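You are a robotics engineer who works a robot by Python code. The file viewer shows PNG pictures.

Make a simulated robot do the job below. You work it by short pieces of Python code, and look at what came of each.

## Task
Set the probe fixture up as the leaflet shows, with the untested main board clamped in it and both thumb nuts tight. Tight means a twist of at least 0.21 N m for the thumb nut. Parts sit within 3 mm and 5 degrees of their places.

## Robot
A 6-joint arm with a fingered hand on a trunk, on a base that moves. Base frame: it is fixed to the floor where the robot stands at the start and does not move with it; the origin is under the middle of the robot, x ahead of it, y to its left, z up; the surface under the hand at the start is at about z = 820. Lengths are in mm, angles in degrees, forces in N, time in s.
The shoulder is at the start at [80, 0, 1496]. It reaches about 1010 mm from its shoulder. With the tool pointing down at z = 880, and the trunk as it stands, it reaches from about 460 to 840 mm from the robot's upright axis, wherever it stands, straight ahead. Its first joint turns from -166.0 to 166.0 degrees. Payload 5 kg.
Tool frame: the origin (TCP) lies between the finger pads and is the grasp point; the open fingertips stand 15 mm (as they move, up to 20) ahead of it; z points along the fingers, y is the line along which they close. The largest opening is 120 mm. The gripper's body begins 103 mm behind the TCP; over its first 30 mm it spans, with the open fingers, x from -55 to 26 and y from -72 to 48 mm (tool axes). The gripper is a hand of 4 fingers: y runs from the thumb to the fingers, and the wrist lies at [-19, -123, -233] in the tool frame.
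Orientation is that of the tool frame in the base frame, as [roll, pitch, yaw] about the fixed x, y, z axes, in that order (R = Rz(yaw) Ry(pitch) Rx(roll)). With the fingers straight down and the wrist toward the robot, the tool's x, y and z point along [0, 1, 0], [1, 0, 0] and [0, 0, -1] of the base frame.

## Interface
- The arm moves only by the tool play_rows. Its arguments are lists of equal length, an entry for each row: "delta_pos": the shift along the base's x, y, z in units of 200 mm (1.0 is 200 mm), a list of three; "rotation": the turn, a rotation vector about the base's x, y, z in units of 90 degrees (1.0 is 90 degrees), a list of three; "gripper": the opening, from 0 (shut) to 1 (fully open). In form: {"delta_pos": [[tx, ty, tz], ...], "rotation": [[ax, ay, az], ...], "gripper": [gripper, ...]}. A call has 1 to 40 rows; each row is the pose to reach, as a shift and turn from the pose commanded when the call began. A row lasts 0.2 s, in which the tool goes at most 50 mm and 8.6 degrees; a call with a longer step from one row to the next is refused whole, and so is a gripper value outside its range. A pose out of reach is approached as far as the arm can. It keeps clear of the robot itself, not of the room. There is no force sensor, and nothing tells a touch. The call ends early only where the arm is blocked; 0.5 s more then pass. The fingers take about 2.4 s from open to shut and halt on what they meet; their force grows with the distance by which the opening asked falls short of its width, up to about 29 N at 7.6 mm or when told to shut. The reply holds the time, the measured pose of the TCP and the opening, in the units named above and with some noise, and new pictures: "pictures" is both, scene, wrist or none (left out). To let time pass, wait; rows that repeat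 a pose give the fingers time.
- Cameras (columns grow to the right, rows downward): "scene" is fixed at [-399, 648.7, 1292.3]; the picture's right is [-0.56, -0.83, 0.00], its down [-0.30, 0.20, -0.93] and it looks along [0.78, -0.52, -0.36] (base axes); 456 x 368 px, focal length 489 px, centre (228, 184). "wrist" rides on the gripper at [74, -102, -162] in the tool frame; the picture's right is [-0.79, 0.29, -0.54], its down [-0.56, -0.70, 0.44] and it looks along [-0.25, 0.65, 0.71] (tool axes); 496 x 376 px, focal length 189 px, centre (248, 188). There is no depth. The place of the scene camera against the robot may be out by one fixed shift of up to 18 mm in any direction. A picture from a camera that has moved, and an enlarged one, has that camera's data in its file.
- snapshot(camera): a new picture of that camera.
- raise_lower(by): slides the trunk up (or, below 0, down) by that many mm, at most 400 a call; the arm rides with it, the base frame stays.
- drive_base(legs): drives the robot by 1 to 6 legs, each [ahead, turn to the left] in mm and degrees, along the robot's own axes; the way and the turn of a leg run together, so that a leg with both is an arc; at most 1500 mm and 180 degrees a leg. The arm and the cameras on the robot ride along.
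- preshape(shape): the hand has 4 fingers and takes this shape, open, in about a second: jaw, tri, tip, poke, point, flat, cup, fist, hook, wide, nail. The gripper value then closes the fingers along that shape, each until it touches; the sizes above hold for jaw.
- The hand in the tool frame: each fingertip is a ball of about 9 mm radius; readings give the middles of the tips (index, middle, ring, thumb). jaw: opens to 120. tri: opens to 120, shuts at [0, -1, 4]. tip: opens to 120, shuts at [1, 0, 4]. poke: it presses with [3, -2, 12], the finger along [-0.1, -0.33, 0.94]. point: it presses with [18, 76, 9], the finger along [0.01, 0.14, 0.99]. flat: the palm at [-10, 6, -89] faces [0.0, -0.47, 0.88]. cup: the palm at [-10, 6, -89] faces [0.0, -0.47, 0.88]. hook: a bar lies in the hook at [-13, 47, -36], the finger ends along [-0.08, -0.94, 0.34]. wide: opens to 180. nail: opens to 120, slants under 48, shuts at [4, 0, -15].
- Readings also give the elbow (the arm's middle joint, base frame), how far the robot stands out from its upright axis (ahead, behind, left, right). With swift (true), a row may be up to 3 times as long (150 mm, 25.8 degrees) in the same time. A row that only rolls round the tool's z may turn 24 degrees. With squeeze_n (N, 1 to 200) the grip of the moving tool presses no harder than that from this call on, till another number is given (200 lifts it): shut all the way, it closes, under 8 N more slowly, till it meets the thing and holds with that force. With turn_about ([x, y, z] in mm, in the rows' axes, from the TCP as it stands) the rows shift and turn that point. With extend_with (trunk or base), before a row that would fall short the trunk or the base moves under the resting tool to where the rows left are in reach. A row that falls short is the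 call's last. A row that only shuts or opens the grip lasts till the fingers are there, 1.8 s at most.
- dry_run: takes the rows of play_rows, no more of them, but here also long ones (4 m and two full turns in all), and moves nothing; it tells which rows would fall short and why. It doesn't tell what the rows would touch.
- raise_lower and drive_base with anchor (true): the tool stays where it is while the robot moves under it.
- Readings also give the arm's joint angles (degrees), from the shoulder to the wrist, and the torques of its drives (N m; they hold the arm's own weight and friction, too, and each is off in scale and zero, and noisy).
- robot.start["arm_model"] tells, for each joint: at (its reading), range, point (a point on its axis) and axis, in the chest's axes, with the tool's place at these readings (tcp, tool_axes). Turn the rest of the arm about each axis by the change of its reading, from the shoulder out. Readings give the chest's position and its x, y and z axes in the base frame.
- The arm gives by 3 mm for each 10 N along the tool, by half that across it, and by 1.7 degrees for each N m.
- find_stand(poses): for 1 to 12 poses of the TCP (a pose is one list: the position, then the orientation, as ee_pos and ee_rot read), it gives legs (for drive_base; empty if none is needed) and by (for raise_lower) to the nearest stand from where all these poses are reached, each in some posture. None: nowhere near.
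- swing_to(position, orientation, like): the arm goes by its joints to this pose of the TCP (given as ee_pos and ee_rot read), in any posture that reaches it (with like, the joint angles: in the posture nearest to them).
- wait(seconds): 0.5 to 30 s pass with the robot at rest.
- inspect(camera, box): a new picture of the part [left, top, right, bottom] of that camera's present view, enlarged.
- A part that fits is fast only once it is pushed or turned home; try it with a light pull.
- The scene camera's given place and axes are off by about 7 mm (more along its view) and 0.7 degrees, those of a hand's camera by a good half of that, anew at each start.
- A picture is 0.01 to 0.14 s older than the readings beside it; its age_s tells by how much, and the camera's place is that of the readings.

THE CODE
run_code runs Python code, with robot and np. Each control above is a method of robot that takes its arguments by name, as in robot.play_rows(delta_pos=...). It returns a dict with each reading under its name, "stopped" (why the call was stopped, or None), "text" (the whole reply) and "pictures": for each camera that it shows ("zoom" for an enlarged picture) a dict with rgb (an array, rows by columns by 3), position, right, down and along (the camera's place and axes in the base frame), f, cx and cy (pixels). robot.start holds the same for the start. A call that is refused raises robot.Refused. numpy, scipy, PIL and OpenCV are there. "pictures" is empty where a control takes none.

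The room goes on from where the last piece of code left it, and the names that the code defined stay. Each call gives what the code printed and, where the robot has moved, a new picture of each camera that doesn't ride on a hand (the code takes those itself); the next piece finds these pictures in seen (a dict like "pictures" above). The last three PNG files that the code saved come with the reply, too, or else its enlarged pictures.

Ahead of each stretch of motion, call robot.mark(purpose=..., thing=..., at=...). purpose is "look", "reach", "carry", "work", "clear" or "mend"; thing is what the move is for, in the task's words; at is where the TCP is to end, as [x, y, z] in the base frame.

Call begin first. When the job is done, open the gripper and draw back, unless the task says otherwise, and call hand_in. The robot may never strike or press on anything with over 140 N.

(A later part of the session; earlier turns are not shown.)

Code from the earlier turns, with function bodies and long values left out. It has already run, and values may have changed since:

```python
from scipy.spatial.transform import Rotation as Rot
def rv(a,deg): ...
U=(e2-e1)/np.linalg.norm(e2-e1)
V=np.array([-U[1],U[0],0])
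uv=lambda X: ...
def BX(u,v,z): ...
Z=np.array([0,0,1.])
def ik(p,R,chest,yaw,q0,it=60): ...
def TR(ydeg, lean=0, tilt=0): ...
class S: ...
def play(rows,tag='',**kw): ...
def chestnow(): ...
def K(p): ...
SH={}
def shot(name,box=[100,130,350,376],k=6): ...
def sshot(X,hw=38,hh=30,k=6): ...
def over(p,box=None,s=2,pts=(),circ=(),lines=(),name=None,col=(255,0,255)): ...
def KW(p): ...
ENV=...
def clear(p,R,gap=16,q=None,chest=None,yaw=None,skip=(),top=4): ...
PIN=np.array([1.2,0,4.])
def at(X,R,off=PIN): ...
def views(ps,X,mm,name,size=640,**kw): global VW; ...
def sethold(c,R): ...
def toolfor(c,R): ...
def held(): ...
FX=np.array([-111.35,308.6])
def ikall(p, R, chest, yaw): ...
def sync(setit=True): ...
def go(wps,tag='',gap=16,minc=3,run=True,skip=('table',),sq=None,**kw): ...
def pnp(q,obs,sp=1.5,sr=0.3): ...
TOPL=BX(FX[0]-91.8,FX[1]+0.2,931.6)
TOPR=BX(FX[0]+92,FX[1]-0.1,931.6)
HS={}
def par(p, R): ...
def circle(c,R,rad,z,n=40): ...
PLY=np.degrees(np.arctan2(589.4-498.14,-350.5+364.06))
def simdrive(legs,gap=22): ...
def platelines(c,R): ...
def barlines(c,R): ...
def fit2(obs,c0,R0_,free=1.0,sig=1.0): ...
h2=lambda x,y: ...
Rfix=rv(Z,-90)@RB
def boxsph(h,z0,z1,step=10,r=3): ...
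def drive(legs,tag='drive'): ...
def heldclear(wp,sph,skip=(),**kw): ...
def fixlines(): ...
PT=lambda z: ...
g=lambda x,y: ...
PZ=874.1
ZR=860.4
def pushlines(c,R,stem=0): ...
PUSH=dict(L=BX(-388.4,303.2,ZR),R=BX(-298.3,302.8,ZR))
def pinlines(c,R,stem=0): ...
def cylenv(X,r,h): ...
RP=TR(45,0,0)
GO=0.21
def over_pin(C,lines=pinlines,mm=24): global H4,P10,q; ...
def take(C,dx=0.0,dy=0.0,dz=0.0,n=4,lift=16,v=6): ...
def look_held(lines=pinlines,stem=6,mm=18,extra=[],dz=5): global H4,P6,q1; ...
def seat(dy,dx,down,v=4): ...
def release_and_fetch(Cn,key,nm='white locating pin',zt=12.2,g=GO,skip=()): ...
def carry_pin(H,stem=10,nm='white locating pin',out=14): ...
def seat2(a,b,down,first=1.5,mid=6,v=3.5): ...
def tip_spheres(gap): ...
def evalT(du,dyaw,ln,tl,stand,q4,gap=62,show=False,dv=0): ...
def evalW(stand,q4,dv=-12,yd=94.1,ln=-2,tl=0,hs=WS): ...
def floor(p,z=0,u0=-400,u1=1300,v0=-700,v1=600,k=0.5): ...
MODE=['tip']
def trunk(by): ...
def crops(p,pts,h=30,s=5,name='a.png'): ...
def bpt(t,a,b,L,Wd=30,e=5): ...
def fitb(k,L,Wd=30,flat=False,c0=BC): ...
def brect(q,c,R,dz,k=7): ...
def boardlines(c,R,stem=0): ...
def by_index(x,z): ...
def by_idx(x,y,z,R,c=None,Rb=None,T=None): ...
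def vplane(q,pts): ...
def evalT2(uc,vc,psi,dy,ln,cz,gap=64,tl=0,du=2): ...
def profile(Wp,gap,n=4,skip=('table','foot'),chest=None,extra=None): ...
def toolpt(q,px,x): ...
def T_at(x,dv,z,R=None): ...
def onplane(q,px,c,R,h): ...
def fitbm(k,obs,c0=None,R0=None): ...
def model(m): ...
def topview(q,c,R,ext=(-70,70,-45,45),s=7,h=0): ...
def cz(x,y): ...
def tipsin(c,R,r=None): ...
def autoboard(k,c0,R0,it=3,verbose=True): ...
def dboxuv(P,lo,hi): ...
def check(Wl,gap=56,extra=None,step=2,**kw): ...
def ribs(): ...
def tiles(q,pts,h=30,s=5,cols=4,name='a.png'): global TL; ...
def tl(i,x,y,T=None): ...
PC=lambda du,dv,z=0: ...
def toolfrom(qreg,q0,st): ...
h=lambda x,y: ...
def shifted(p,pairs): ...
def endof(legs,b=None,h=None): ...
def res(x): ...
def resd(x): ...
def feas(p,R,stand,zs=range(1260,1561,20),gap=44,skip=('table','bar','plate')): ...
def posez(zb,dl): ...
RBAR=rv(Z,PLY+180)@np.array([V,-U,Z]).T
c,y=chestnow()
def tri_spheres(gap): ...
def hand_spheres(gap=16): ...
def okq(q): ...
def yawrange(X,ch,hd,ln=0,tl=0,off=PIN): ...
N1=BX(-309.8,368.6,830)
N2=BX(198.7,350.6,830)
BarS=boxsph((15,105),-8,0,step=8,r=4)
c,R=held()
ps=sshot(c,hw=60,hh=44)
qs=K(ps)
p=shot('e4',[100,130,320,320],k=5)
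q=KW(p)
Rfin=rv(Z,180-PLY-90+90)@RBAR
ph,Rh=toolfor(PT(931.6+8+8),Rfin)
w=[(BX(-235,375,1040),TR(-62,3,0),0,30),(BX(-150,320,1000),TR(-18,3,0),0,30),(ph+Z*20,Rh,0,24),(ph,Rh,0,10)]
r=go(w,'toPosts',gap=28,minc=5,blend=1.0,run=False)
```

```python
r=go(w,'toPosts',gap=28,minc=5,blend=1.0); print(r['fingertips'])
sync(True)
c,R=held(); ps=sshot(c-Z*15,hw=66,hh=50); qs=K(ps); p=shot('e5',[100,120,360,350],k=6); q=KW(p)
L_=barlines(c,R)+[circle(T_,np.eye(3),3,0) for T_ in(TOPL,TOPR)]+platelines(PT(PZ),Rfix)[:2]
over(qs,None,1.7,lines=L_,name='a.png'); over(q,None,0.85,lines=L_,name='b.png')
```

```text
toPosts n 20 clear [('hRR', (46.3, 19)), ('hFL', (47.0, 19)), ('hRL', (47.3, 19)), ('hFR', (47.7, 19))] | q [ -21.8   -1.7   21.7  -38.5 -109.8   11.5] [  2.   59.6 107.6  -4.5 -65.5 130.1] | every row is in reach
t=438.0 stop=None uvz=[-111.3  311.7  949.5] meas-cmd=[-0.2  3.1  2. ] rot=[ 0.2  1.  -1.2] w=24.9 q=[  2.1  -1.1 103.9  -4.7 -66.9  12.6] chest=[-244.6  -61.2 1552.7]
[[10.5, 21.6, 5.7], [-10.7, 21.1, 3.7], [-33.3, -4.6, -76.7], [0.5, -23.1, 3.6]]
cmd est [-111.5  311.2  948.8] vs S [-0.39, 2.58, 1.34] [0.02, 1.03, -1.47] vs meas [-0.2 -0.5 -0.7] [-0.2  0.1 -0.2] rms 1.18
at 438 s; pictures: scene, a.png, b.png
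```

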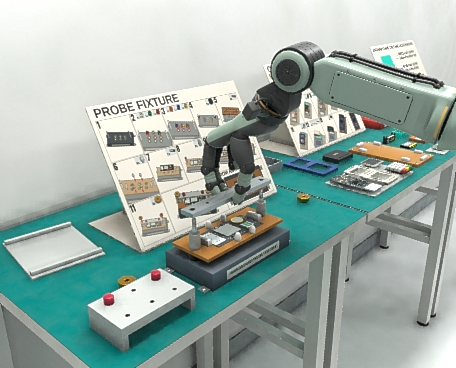

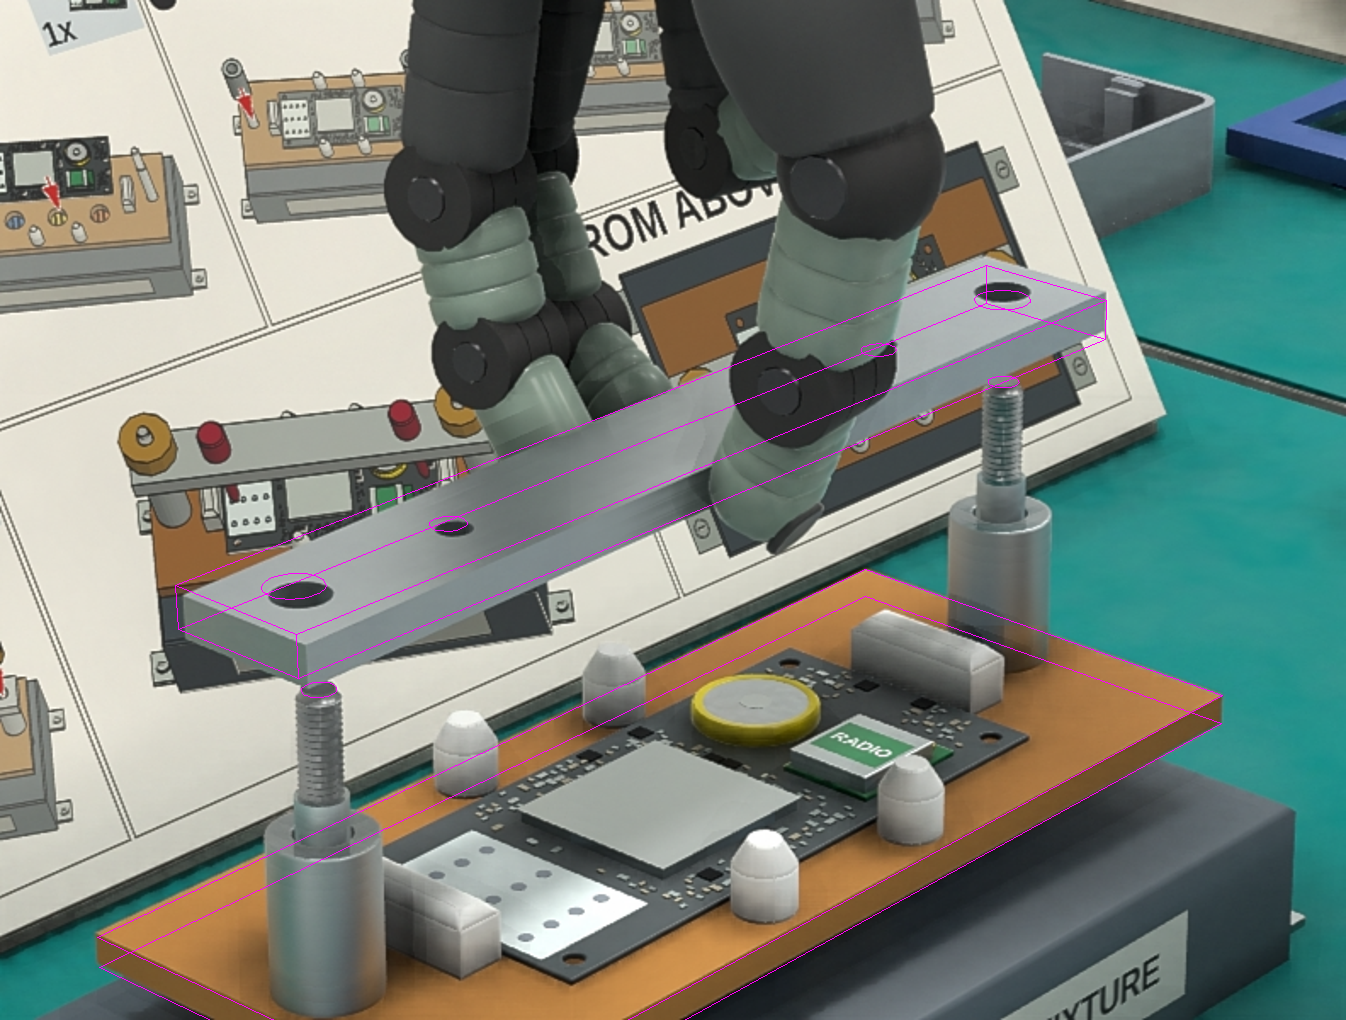

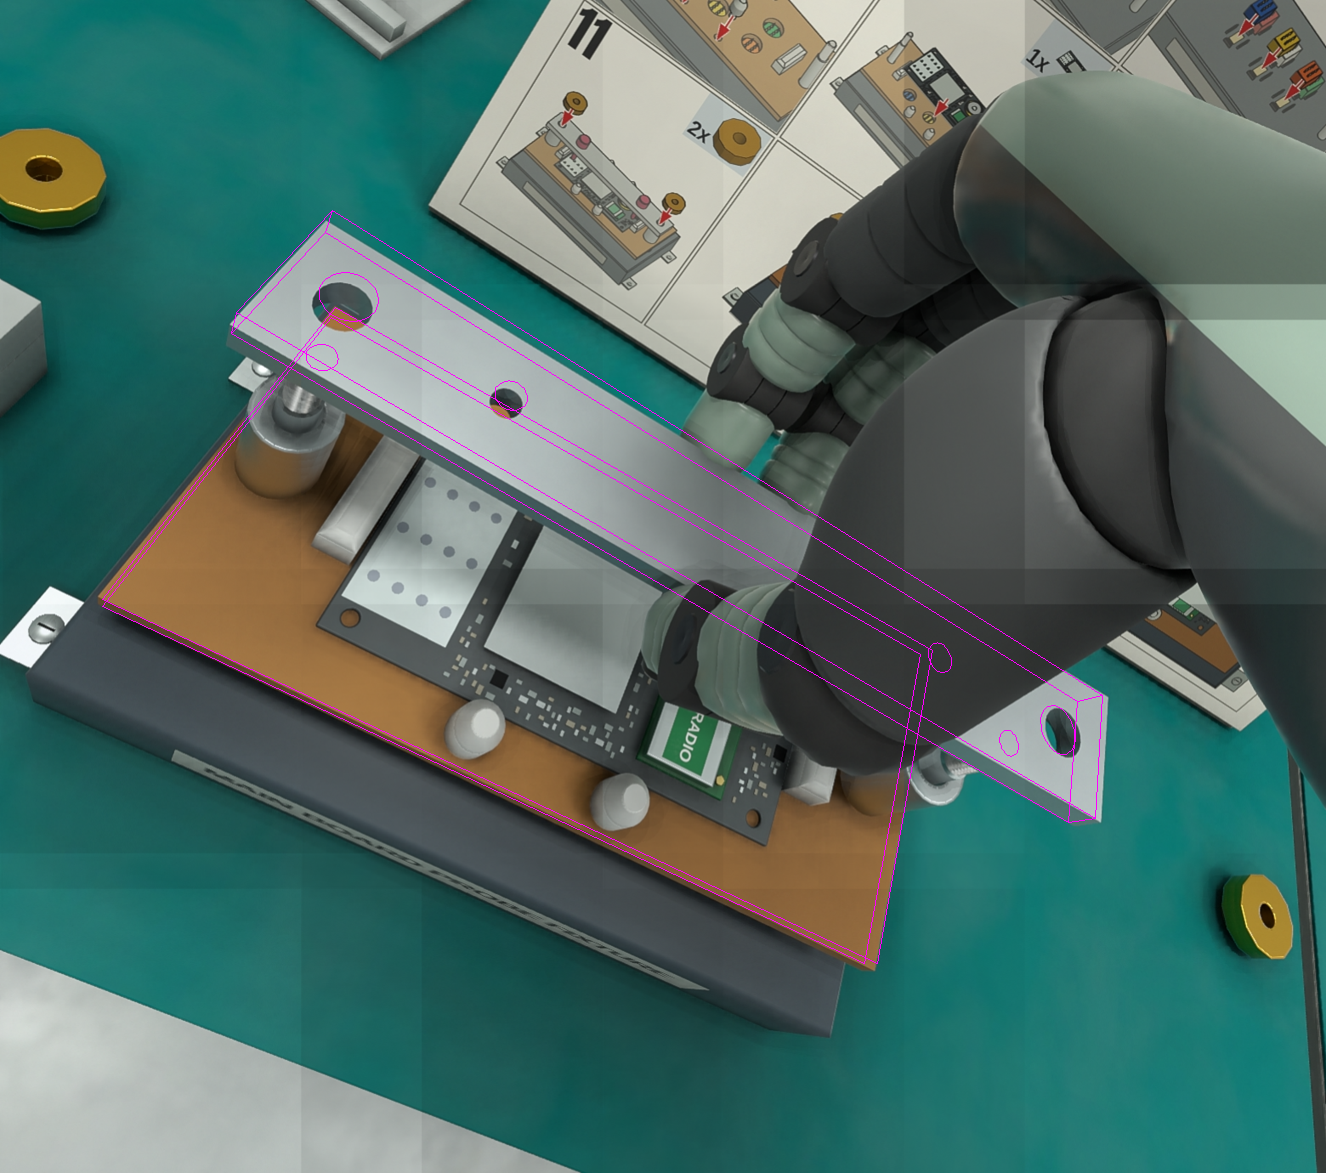

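```python
hw=lambda x,y:(x/0.85,y/0.85); hs=lambda x,y:(x/1.7,y/1.7)
WP=[PC(-105,-45),PC(105,-45),TOPL-Z*20.3,PC(-58.5,-25.4,1.6),PC(58.5,-25.4,1.6),PC(-20,-36.7,14),PC(20,-36.7,14),PC(-92,0,30)]
TW=tiles(q,WP+[hw(342,306),hw(1061,731),hw(1101,822),hw(231,333)],h=44,s=4,name='a.png')
SP=[TOPL,TOPR,hs(301,594),hs(1002,292),hs(185,596),hs(305,644),hs(1105,294),hs(985,257)]
TSn=tiles(qs,SP,h=24,s=7,name='b.png')
```

```text
at 438 s; pictures: a.png, b.png
```

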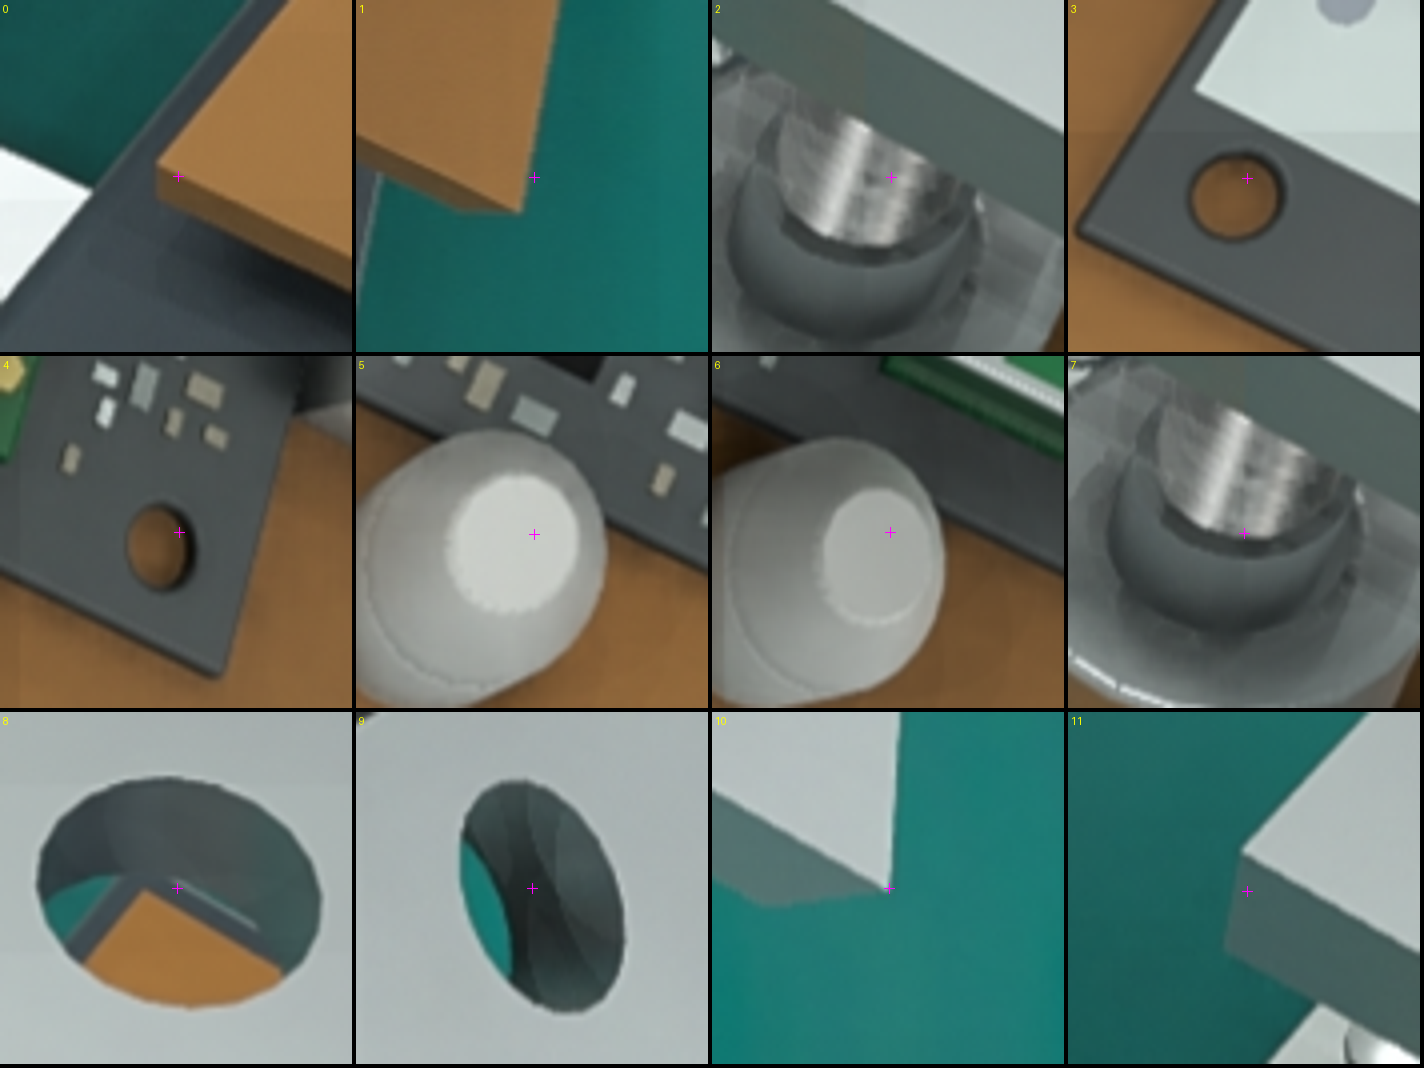

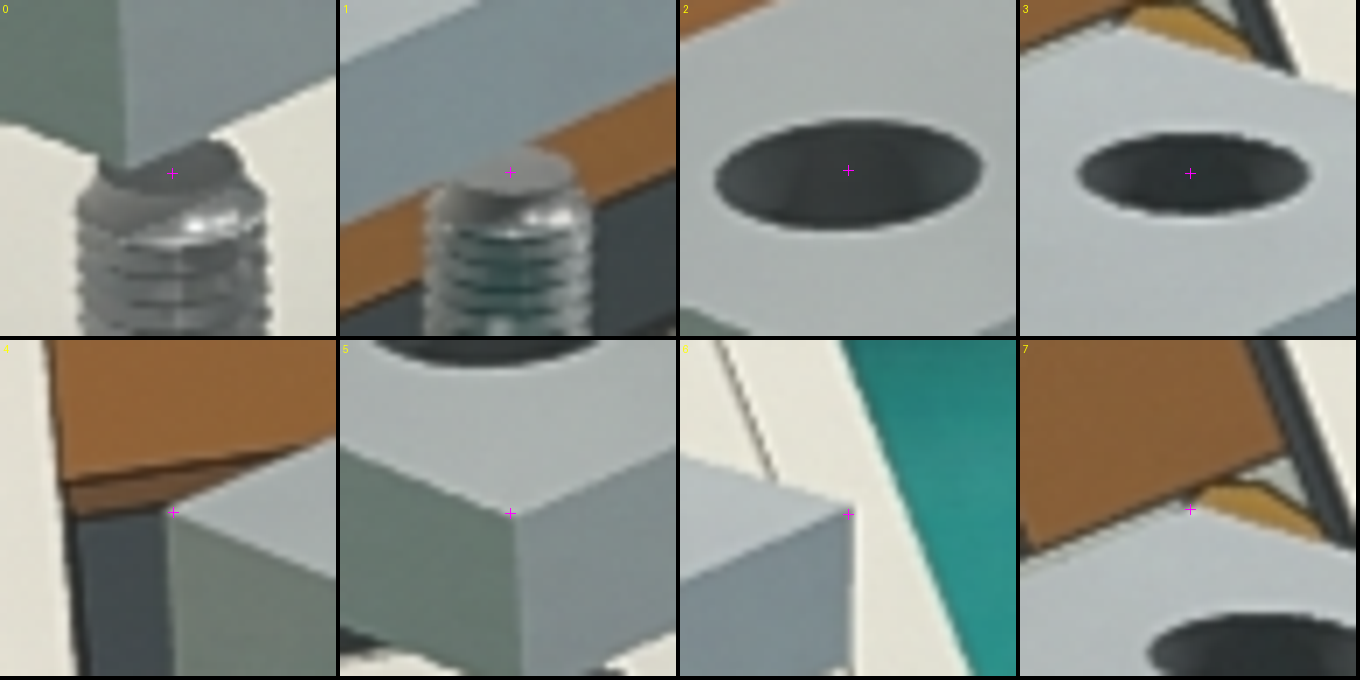

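```python
qw=pnp(q,[(WP[0],tl(0,156,163,TW),1),(WP[1],tl(1,522,212,TW),1),(WP[2],tl(2,868,173,TW),1),(WP[3],tl(3,1237,195,TW),1.5),(WP[4],tl(4,162,547,TW),1.5),(WP[5],tl(5,513,543,TW),1.5),(WP[6],tl(6,877,557,TW),1.5),(PC(-105,45),tl(8,144,890,TW),1)],sp=2,sr=0.5)
qs2=pnp(qs,[(TOPL,tl(0,172,163,TSn),1),(TOPR,tl(1,510,171,TSn),1)],sp=1.0,sr=0.03)
# bar frame: x across (+v), y along (-u)
obs=[(qs2,[0,92,0],tl(2,849,175,TSn)),(qs2,[0,-92,0],tl(3,1194,174,TSn)),(qs2,[15,105,0],tl(4,166,509,TSn)),(qs2,[-15,105,0],tl(5,514,518,TSn)),(qs2,[-15,-105,0],tl(6,854,507,TSn)),(qs2,[15,-105,0],tl(7,1186,503,TSn)),
     (qw,[0,92,0],tl(8,180,893,TW)),(qw,[0,-92,0],tl(9,542,896,TW)),(qw,[-15,-105,0],tl(10,890,890,TW)),(qw,[-15,105,0],tl(11,1241,850,TW)),(qw,[15,105,0],hw(328,222)),(qw,[15,-105,0],hw(1109,697))]
cb,Rb=fit2(obs,c,R,free=0.4)
print('rel',uv(cb-PT(931.6)),uv(np.degrees(Rot.from_matrix(Rb@Rfin.T).as_rotvec())))
print('holes',uv(cb+Rb@np.array([0,92,-8])-TOPL),uv(cb+Rb@np.array([0,-92,-8])-TOPR))
pt,Rt=toolfrom(qw,q,SH['e5']['st']); print('true-cmd',uv(pt-S.p),uv(np.degrees(Rot.from_matrix(Rt@S.R.T).as_rotvec())))
```

```text
pnp res [-0.1, 1.3, -0.1, -0.2, 2.2, -0.1, -1.2, -2.6, 0.8, 1.2, 0.1, 0.1, -0.8, -1.1, -0.2, -0.0] x [0.11, -0.36, -0.36, 1.53, 0.06, 1.44]
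pnp res [0.1, 0.5, -0.0, -0.5] x [-0.0, -0.0, -0.0, 0.03, 0.24, -0.08]
fit c [-111.03, 311.07, 948.59] rot(u,v,z) [0.57, -0.9, 0.72] shift2 [ 0.   0.1 -0.2] res 2.7
rel [ 0.2  2.4 17. ] [-0.4 -0.6 -0.7]
holes [0.2 3.4 8. ] [ 0.4  1.3 10. ]
true-cmd [ 0.6  1.3 -0.7] [-0.2  0.1  0.5]
at 438 s; pictures: none, as the robot has not moved
```

```python
sethold(cb,Rb)
w=[toolfor(PT(931.6+8+3.5),Rfin)+(0,4),toolfor(PT(931.6+8-3),Rfin)+(0,3.5),toolfor(PT(913.5+8),Rfin)+(0,5)]
r=go(w,'barOn',gap=28,minc=3,blend=0.5); print(r['fingertips'])
c,R=held(); ps=sshot(c-Z*5,hw=66,hh=44); qs=K(ps); p=shot('e6',[100,120,360,350],k=6); q=KW(p)
TW=tiles(q,[c+R@np.array([0,92,0]),c+R@np.array([0,-92,0])],h=80,s=4,name='a.png',cols=2)
over(qs,None,1.7,lines=barlines(c,R),name='b.png')
```

```text
barOn n 8 clear [('hRR', (21.6, 7)), ('hRL', (22.6, 7)), ('hFL', (22.9, 7)), ('hFR', (25.3, 7))] | q [  1.9  -1.9 100.   -4.9 -66.8  12.2] [  2.3  -1.1 103.7  -4.  -61.8  13.1] | every row is in reach
t=439.8 stop=None uvz=[-112.7  308.4  921.1] meas-cmd=[-1.  -0.4 -0.6] rot=[-0.2 -0.1  0.1] w=24.9 q=[  2.3  -2.  100.1  -4.2 -61.8  12.4] chest=[-244.6  -61.  1552.7]
[[10.5, 21.6, 5.7], [-10.7, 21.1, 3.7], [-33.3, -4.6, -76.7], [-0.7, -23.3, 3.4]]
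at 440 s; pictures: scene, a.png, b.png
```

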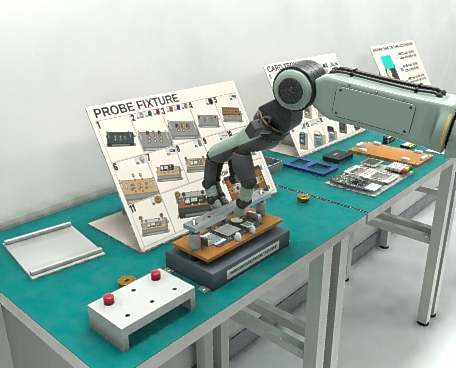

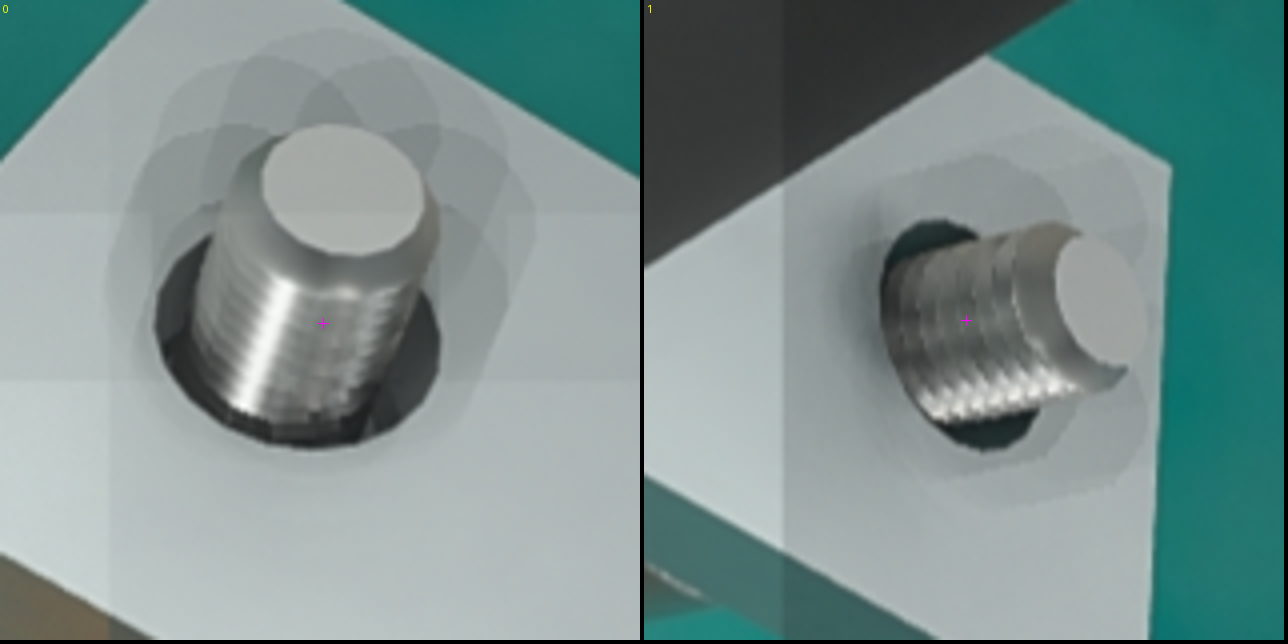

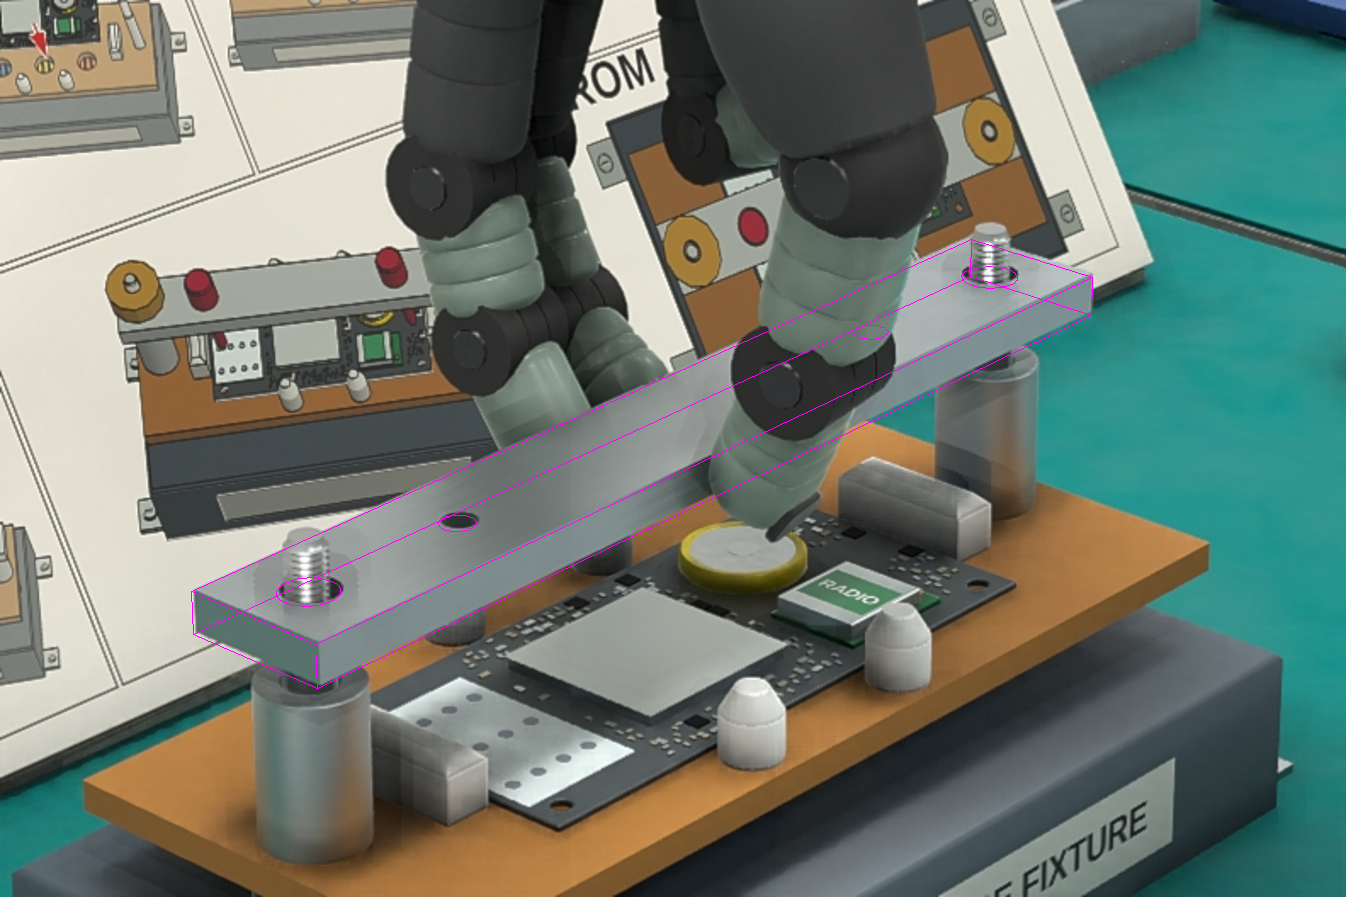

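```python
r=go([toolfor(PT(904.4+8),Rfin)+(0,2.5)],'barDown',gap=28,minc=3,blend=0.4); print(r['fingertips'])
c,R=held(); ps=sshot(c-Z*5,hw=66,hh=44); qs=K(ps)
over(qs,None,1.7,lines=barlines(c,R)[1:],name='b.png')
```

```text
barDown n 5 clear [('hRR', (13.7, 4)), ('hRL', (14.5, 4)), ('hFL', (15.5, 4)), ('pcb', (17.2, 4))] | q [  2.4  -1.9  98.5  -4.1 -61.7  12.5] [  2.4  -1.9  99.8  -4.1 -60.3  12.6] | every row is in reach
t=441.0 stop=None uvz=[-111.8  309.5  913.5] meas-cmd=[-0.1  0.7  0.9] rot=[-0.1 -0.2  0.1] w=24.9 q=[  2.3  -1.9  98.6  -4.3 -60.3  12.5] chest=[-244.6  -61.1 1552.7]
[[10.5, 21.6, 5.7], [-10.7, 21.1, 3.7], [-33.3, -4.6, -76.7], [-0.7, -23.3, 3.4]]
at 441 s; pictures: scene, b.png
```

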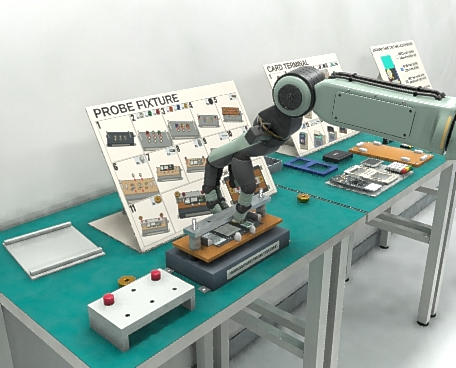

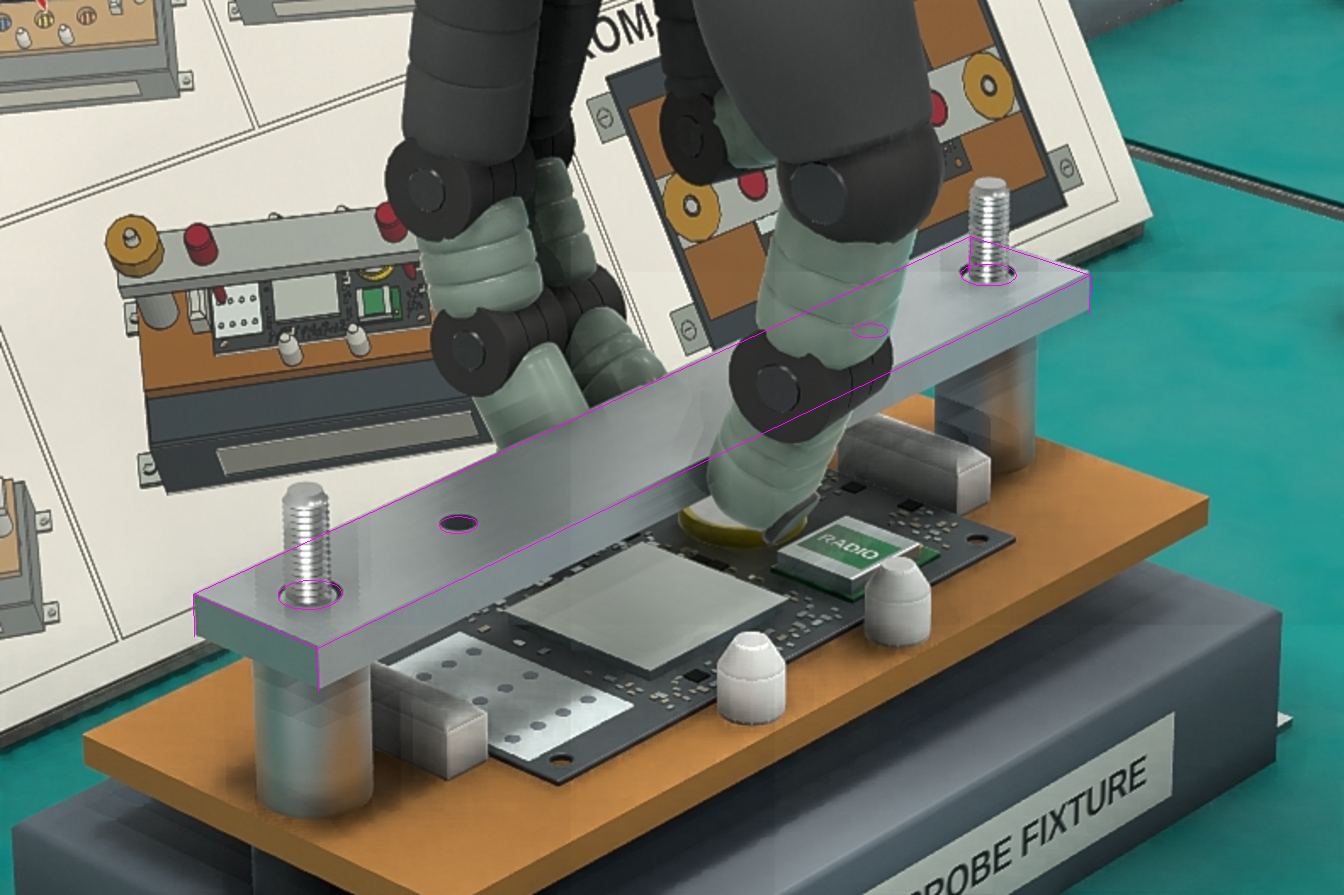

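```python
robot.mark(purpose='clear',thing='grey bar',at=list(map(float,S.p+Z*50)))
r=play([(S.p.copy(),S.R.copy(),0.42)],'release'); print(r['fingertips'])
ENV['fbar']=lambda P:dboxuv(P,[FX[0]-105,FX[1]-15,904.2],[FX[0]+105,FX[1]+15,912.4])
print(PUSH,ZR,GO)
PU=list(PUSH.values()) if isinstance(PUSH,dict) else list(PUSH)
ps=sshot((PU[0]+PU[1])/2-Z*10,hw=62,hh=46); qs=K(ps)
over(qs,None,1.8,lines=sum([pushlines(P_,np.eye(3),0) for P_ in PU],[]),name='a.png')
ps2=sshot(PT(912),hw=66,hh=44); over(K(ps2),None,1.5,lines=barlines(PT(912.3),Rfin)[1:],name='b.png')
```

```text
t=442.6 stop=None uvz=[-111.8  309.4  914. ] meas-cmd=[-0.1  0.6  1.4] rot=[-0.1 -0.2  0.1] w=49.4 q=[  2.3  -2.   98.6  -4.2 -60.3  12.5] chest=[-244.8  -61.1 1552.7]
[[10.9, 34.4, 5.5], [-11.1, 33.5, 4.6], [-33.5, -7.6, -65.7], [0.2, -36.1, 4.1]]
{'L': array([199.6, 450.5, 860.4]), 'R': array([221.1, 363. , 860.4])} 860.4 0.21
at 443 s; pictures: scene, a.png, b.png
```

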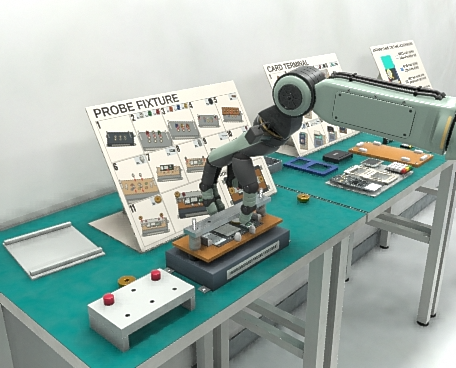

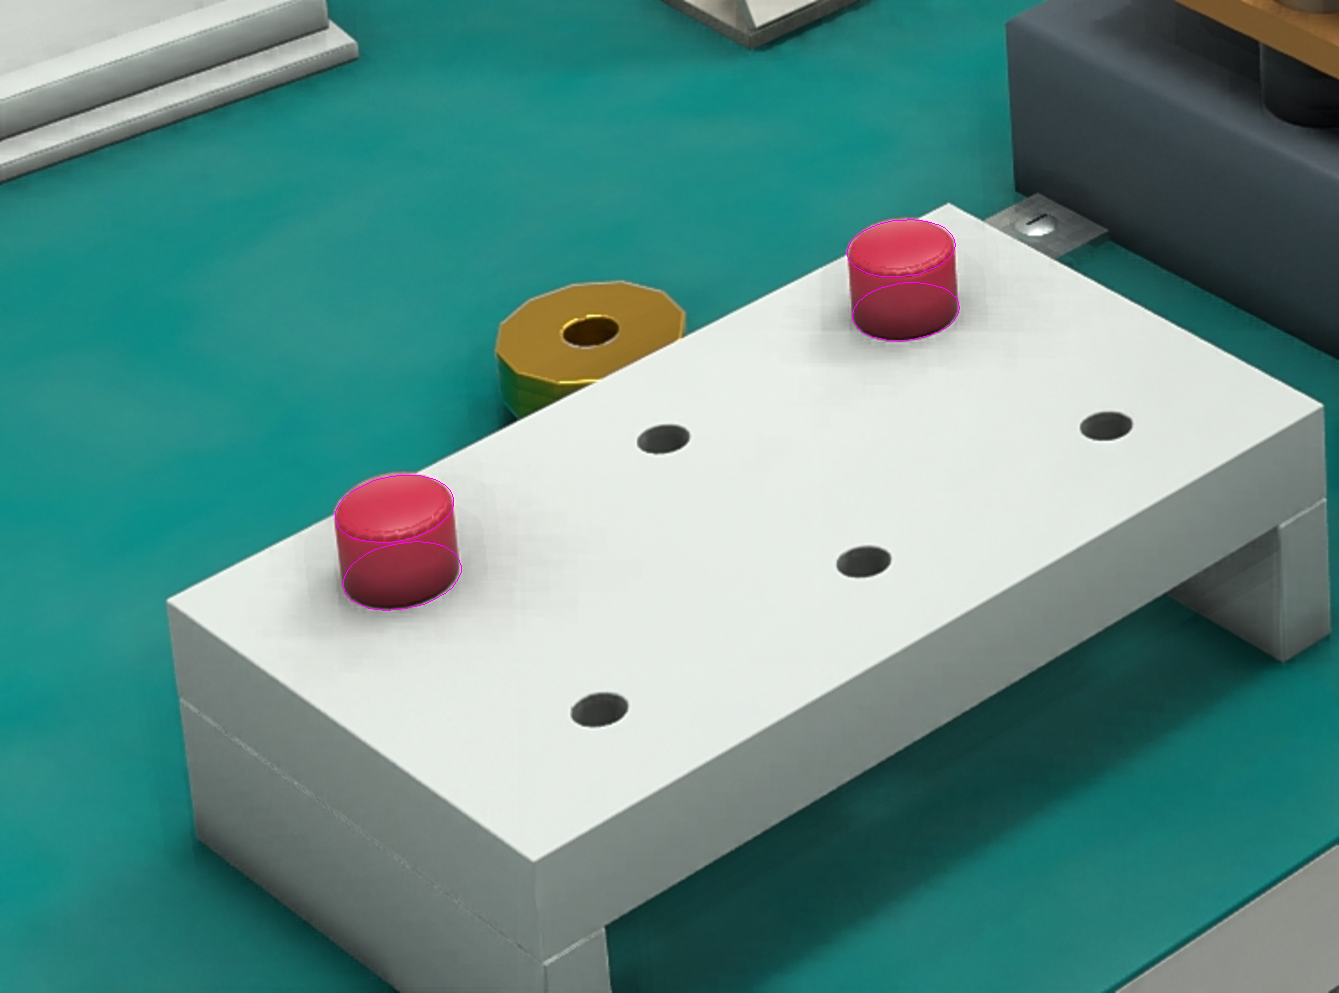

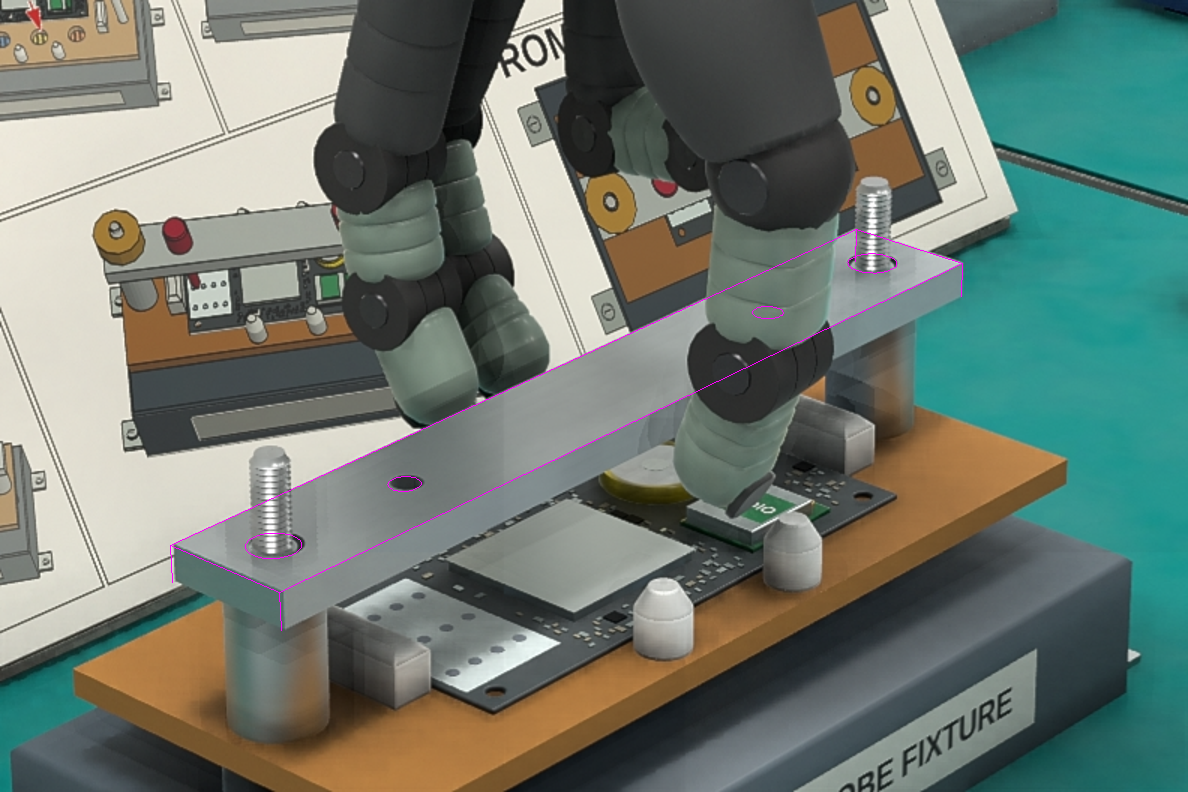

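```python
r=go([(S.p+Z*30,None,0.5,14),(S.p+Z*62-U*30,TR(10,1,0),0.7,20)],'rise',gap=49,minc=3,blend=0.6)
r=robot.preshape(shape='tip'); S.last=r; S.g=1.0; MODE[0]='tip'; HS.clear(); print(r['fingertips'])
GP=0.26; CP=PUSH['R']
pg=at(CP+Z*11.9,RP)+RP@np.array([0.3,0.3,0])
robot.mark(purpose='reach',thing='red pusher',at=list(map(float,pg)))
w=[(BX(-225,305,975),TR(30,0,0),0.62,30),(pg+Z*50,RP,GP,30),(pg+Z*14,RP,GP,16),(pg+Z*2,RP,GP,7)]
r=go(w,'toPushR',gap=31,minc=2,skip=('table',),blend=0.9)
if r: over_pin(CP,pushlines,mm=28)
```

```text
rise n 7 clear [('fbar', (7.5, 0)), ('hRR', (11.9, 0)), ('hRL', (13.1, 0)), ('hFL', (16.2, 0))] | q [ -0.1  -1.9  98.8  -4.1 -69.9   2.7] [  2.4  -0.1 106.9  -0.7 -60.6  12.5] | every row is in reach
t=444.5 stop=None uvz=[-141.8  310.3  974.8] meas-cmd=[-0.1  1.5  0.2] rot=[-0.1 -0.5  0.5] w=83.4 q=[  0.   -0.3 107.   -0.4 -69.4   2.1] chest=[-244.7  -61.2 1552.7]
[[-0.5, 69.1, 2.8], [-11.8, -4.1, -54.0], [-33.5, -7.6, -65.7], [-0.9, -69.3, 2.3]]
toPushR n 16 clear [('rack', (3.4, 15)), ('pushR', (5.1, 14)), ('postL', (36.4, 7)), ('fbar', (37.0, 7))] | q [-11.8  -0.   79.5  -0.5 -69.9 -26.1] [ -0.2   9.3 106.9  15.3 -54.6   2.5] | every row is in reach
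t=448.9 stop=None uvz=[-298.2  305.   877.6] meas-cmd=[-0.3  1.4 -0.7] rot=[-0.1  0.1  0.3] w=31.7 q=[-11.7   9.2  79.5  15.4 -54.7 -26.3] chest=[-244.8  -61.1 1552.7]
tips [-317.  321.  874.] [-279.9  285.1  874.7] mid-C [-0.1  0.3 13.9]
at 449 s; pictures: scene, v.png
```

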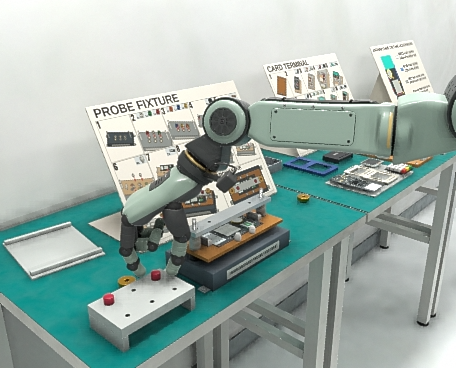

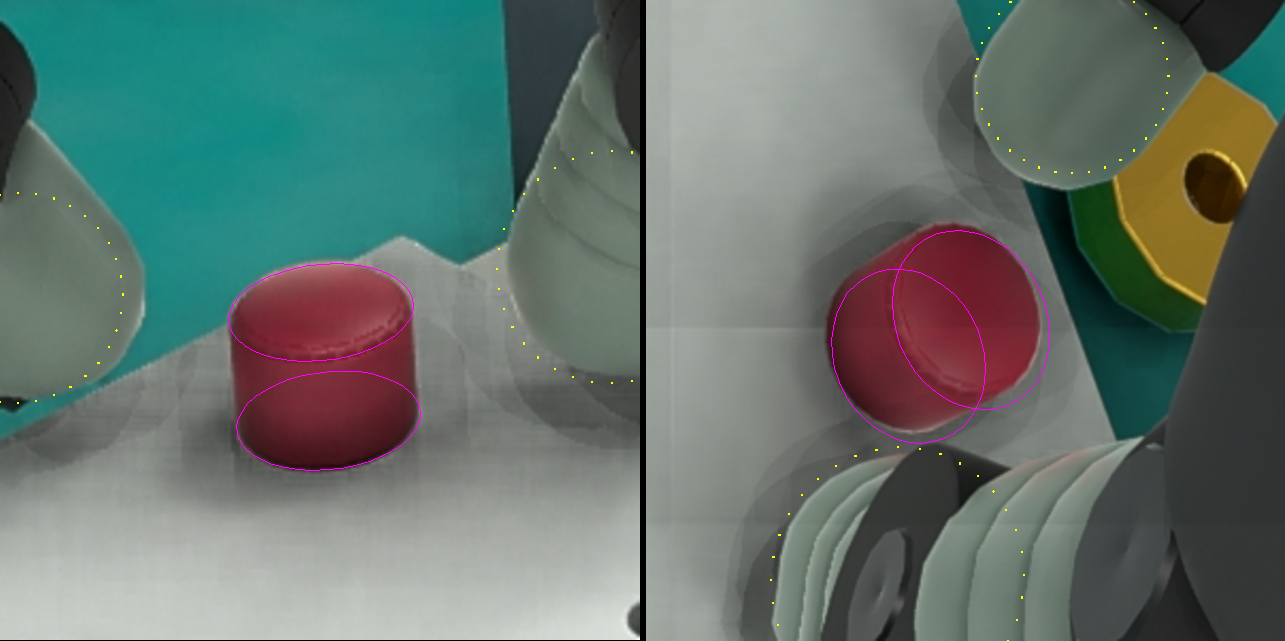

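```python
r=play([(S.p+S.R@np.array([0.6,1.2,0])-Z*2.2,S.R.copy(),0.21)],'adj')
r=take(CP,n=4)
over_pin(CP,pushlines,mm=24)
```

```text
t=449.6 stop=None uvz=[-299.   304.8  876.5] meas-cmd=[0.1 0.7 0.4] rot=[-0.1 -0.   0.3] w=26.0 q=[-11.9   9.4  79.   15.3 -54.2 -26.3] chest=[-244.7  -60.9 1552.7]
t=450.9 stop=None uvz=[-298.9  304.8  876.8] meas-cmd=[0.2 0.7 0.7] rot=[-0.1 -0.   0.3] w=12.9 q=[-11.9   9.4  79.   15.3 -54.2 -26.3] chest=[-244.8  -61.1 1552.7]
[[2.7, 14.9, 5.4], [-10.9, -3.9, -61.2], [-33.0, -8.6, -71.0], [0.5, -15.8, 2.7]]
tips [-311.6  312.7  870.7] [-288.3  292.5  873.4] mid-C [-1.7 -0.2 11.6]
at 451 s; pictures: scene, v.png
```

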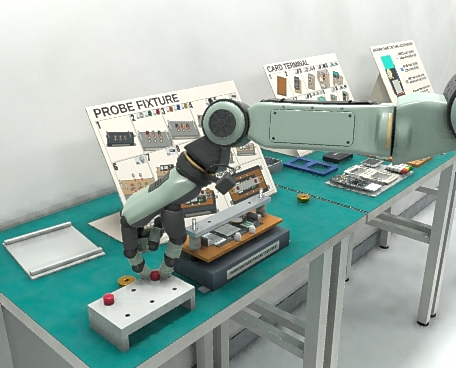

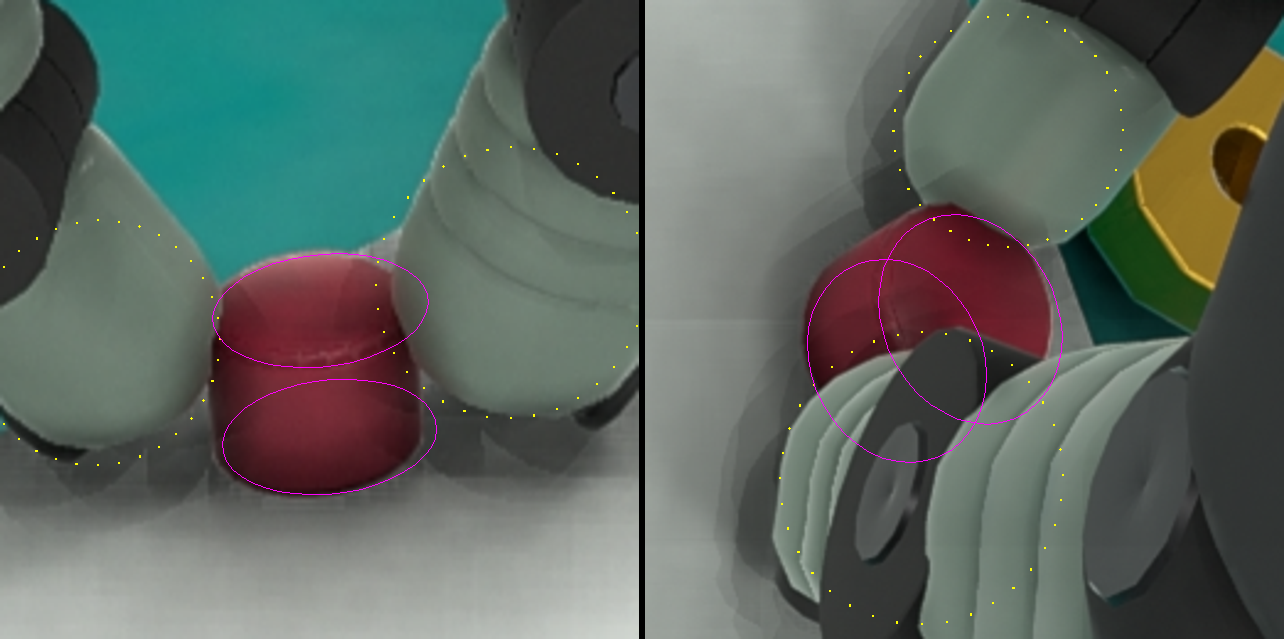

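```python
HR=PC(56,0,0); HR[2]=912.3; HL=PC(-56,0,0); HL[2]=912.3
robot.mark(purpose='carry',thing='red pusher',at=list(map(float,HR-RP@S.hc)))
ENV.pop('pushR',None)
r=go([(S.p+Z*10,None,0,4),(S.p+Z*46,None,0,9)],'pull',gap=13,minc=0,skip=('table','rack'),blend=0.5); print(r['fingertips'])
c,R=held(); H4=sshot(c-Z*15); P6=shot('w',[170,180,300,300]); q1=KW(P6)
views([K(H4),q1],c-Z*14,38,'v.png',lines=pushlines(c,R,36.6))
```

```text
pull n 8 clear [('fbar', (46.5, 0)), ('nut1', (47.2, 0)), ('slL', (54.4, 0)), ('pushL', (54.4, 0))] | q [-11.9   9.   79.1  14.1 -61.8 -26. ] [-11.9   9.5  87.2  15.3 -54.4 -23.7] | every row is in reach
t=453.0 stop=None uvz=[-299.4  304.7  922.6] meas-cmd=[-0.2  0.6  0.5] rot=[-0.1 -0.   0.3] w=11.8 q=[-11.9   8.8  87.5  14.1 -61.9 -23.9] chest=[-244.6  -60.9 1552.7]
[[2.7, 14.9, 5.4], [-11.6, -3.7, -64.8], [-33.6, -7.4, -73.8], [0.2, -15.7, 3.4]]
at 453 s; pictures: scene, v.png
```

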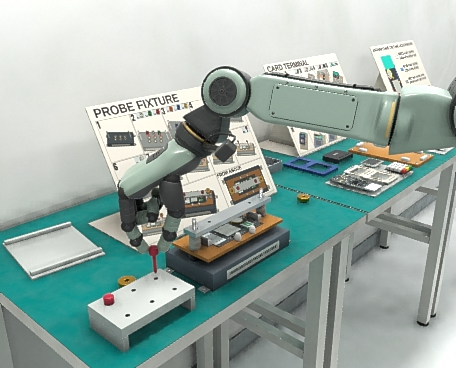

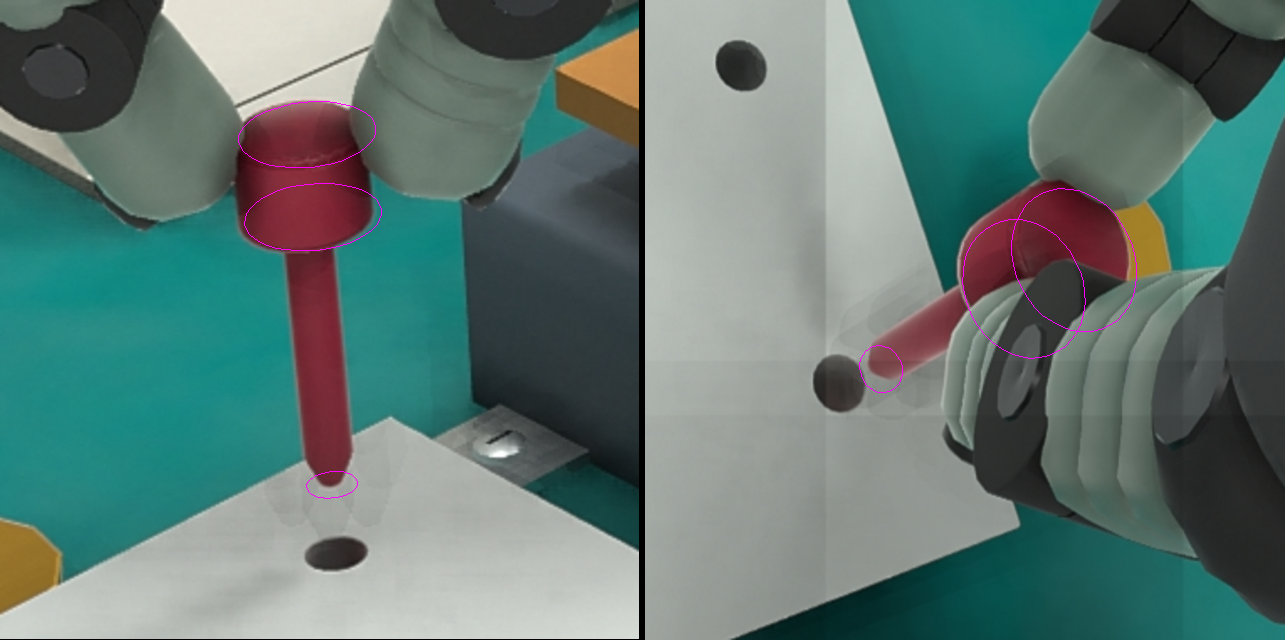

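```python
PSph=np.array([[0,0,-34,3.],[0,0,-20,3.],[0,0,4,8.]])
def carry_push(H,nm='red pusher',first=None):
    ph=H+Z*(36.3+4)-RP@S.hc
    w=([] if first is None else first)+[(BX(-262,306,985),RP,0,30),(BX(-205,308,1000),RP,0,34),(ph+Z*30-U*min(25,uv(ph)[0]+190),RP,0,34),(ph,RP,0,10)]
    heldclear(w,PSph,blend=0.9)
    return go(w,'carryPush',gap=13,minc=3,skip=('table','rack'),blend=0.9)
def look_push(H,mm=32):
    global H4,P6,q1
    c,R=held(); H4=sshot(H+Z*22); P6=shot('w',[160,180,300,310]); q1=KW(P6)
    views([K(H4),q1],H+Z*20,mm,'v.png',lines=pushlines(c,R,36)+[circle(H,np.eye(3),3.3,0)]); return c,R
r=carry_push(HR)
c,R=look_push(HR,36)
```

```text
held clear [('fbar', (3.2, 14)), ('rack', (10.8, 0)), ('postL', (14.5, 5)), ('slR', (26.8, 14))]
carryPush n 15 clear [('postR', (29.8, 14)), ('fbar', (41.4, 14)), ('postL', (49.4, 4)), ('slR', (52.2, 14))] | q [-11.8   5.4  87.7  14.1 -84.3 -51.7] [ 20.8   8.9 104.6  29.3 -62.2 -23.8] | every row is in reach
t=456.1 stop=None uvz=[-55.6 311.7 966.6] meas-cmd=[ 0.5  1.8 -1.7] rot=[-0.1  0.1  0.3] w=11.5 q=[ 20.7   5.4  99.4  29.3 -81.9 -52. ] chest=[-244.7  -61.1 1552.7]
at 456 s; pictures: scene, v.png
```

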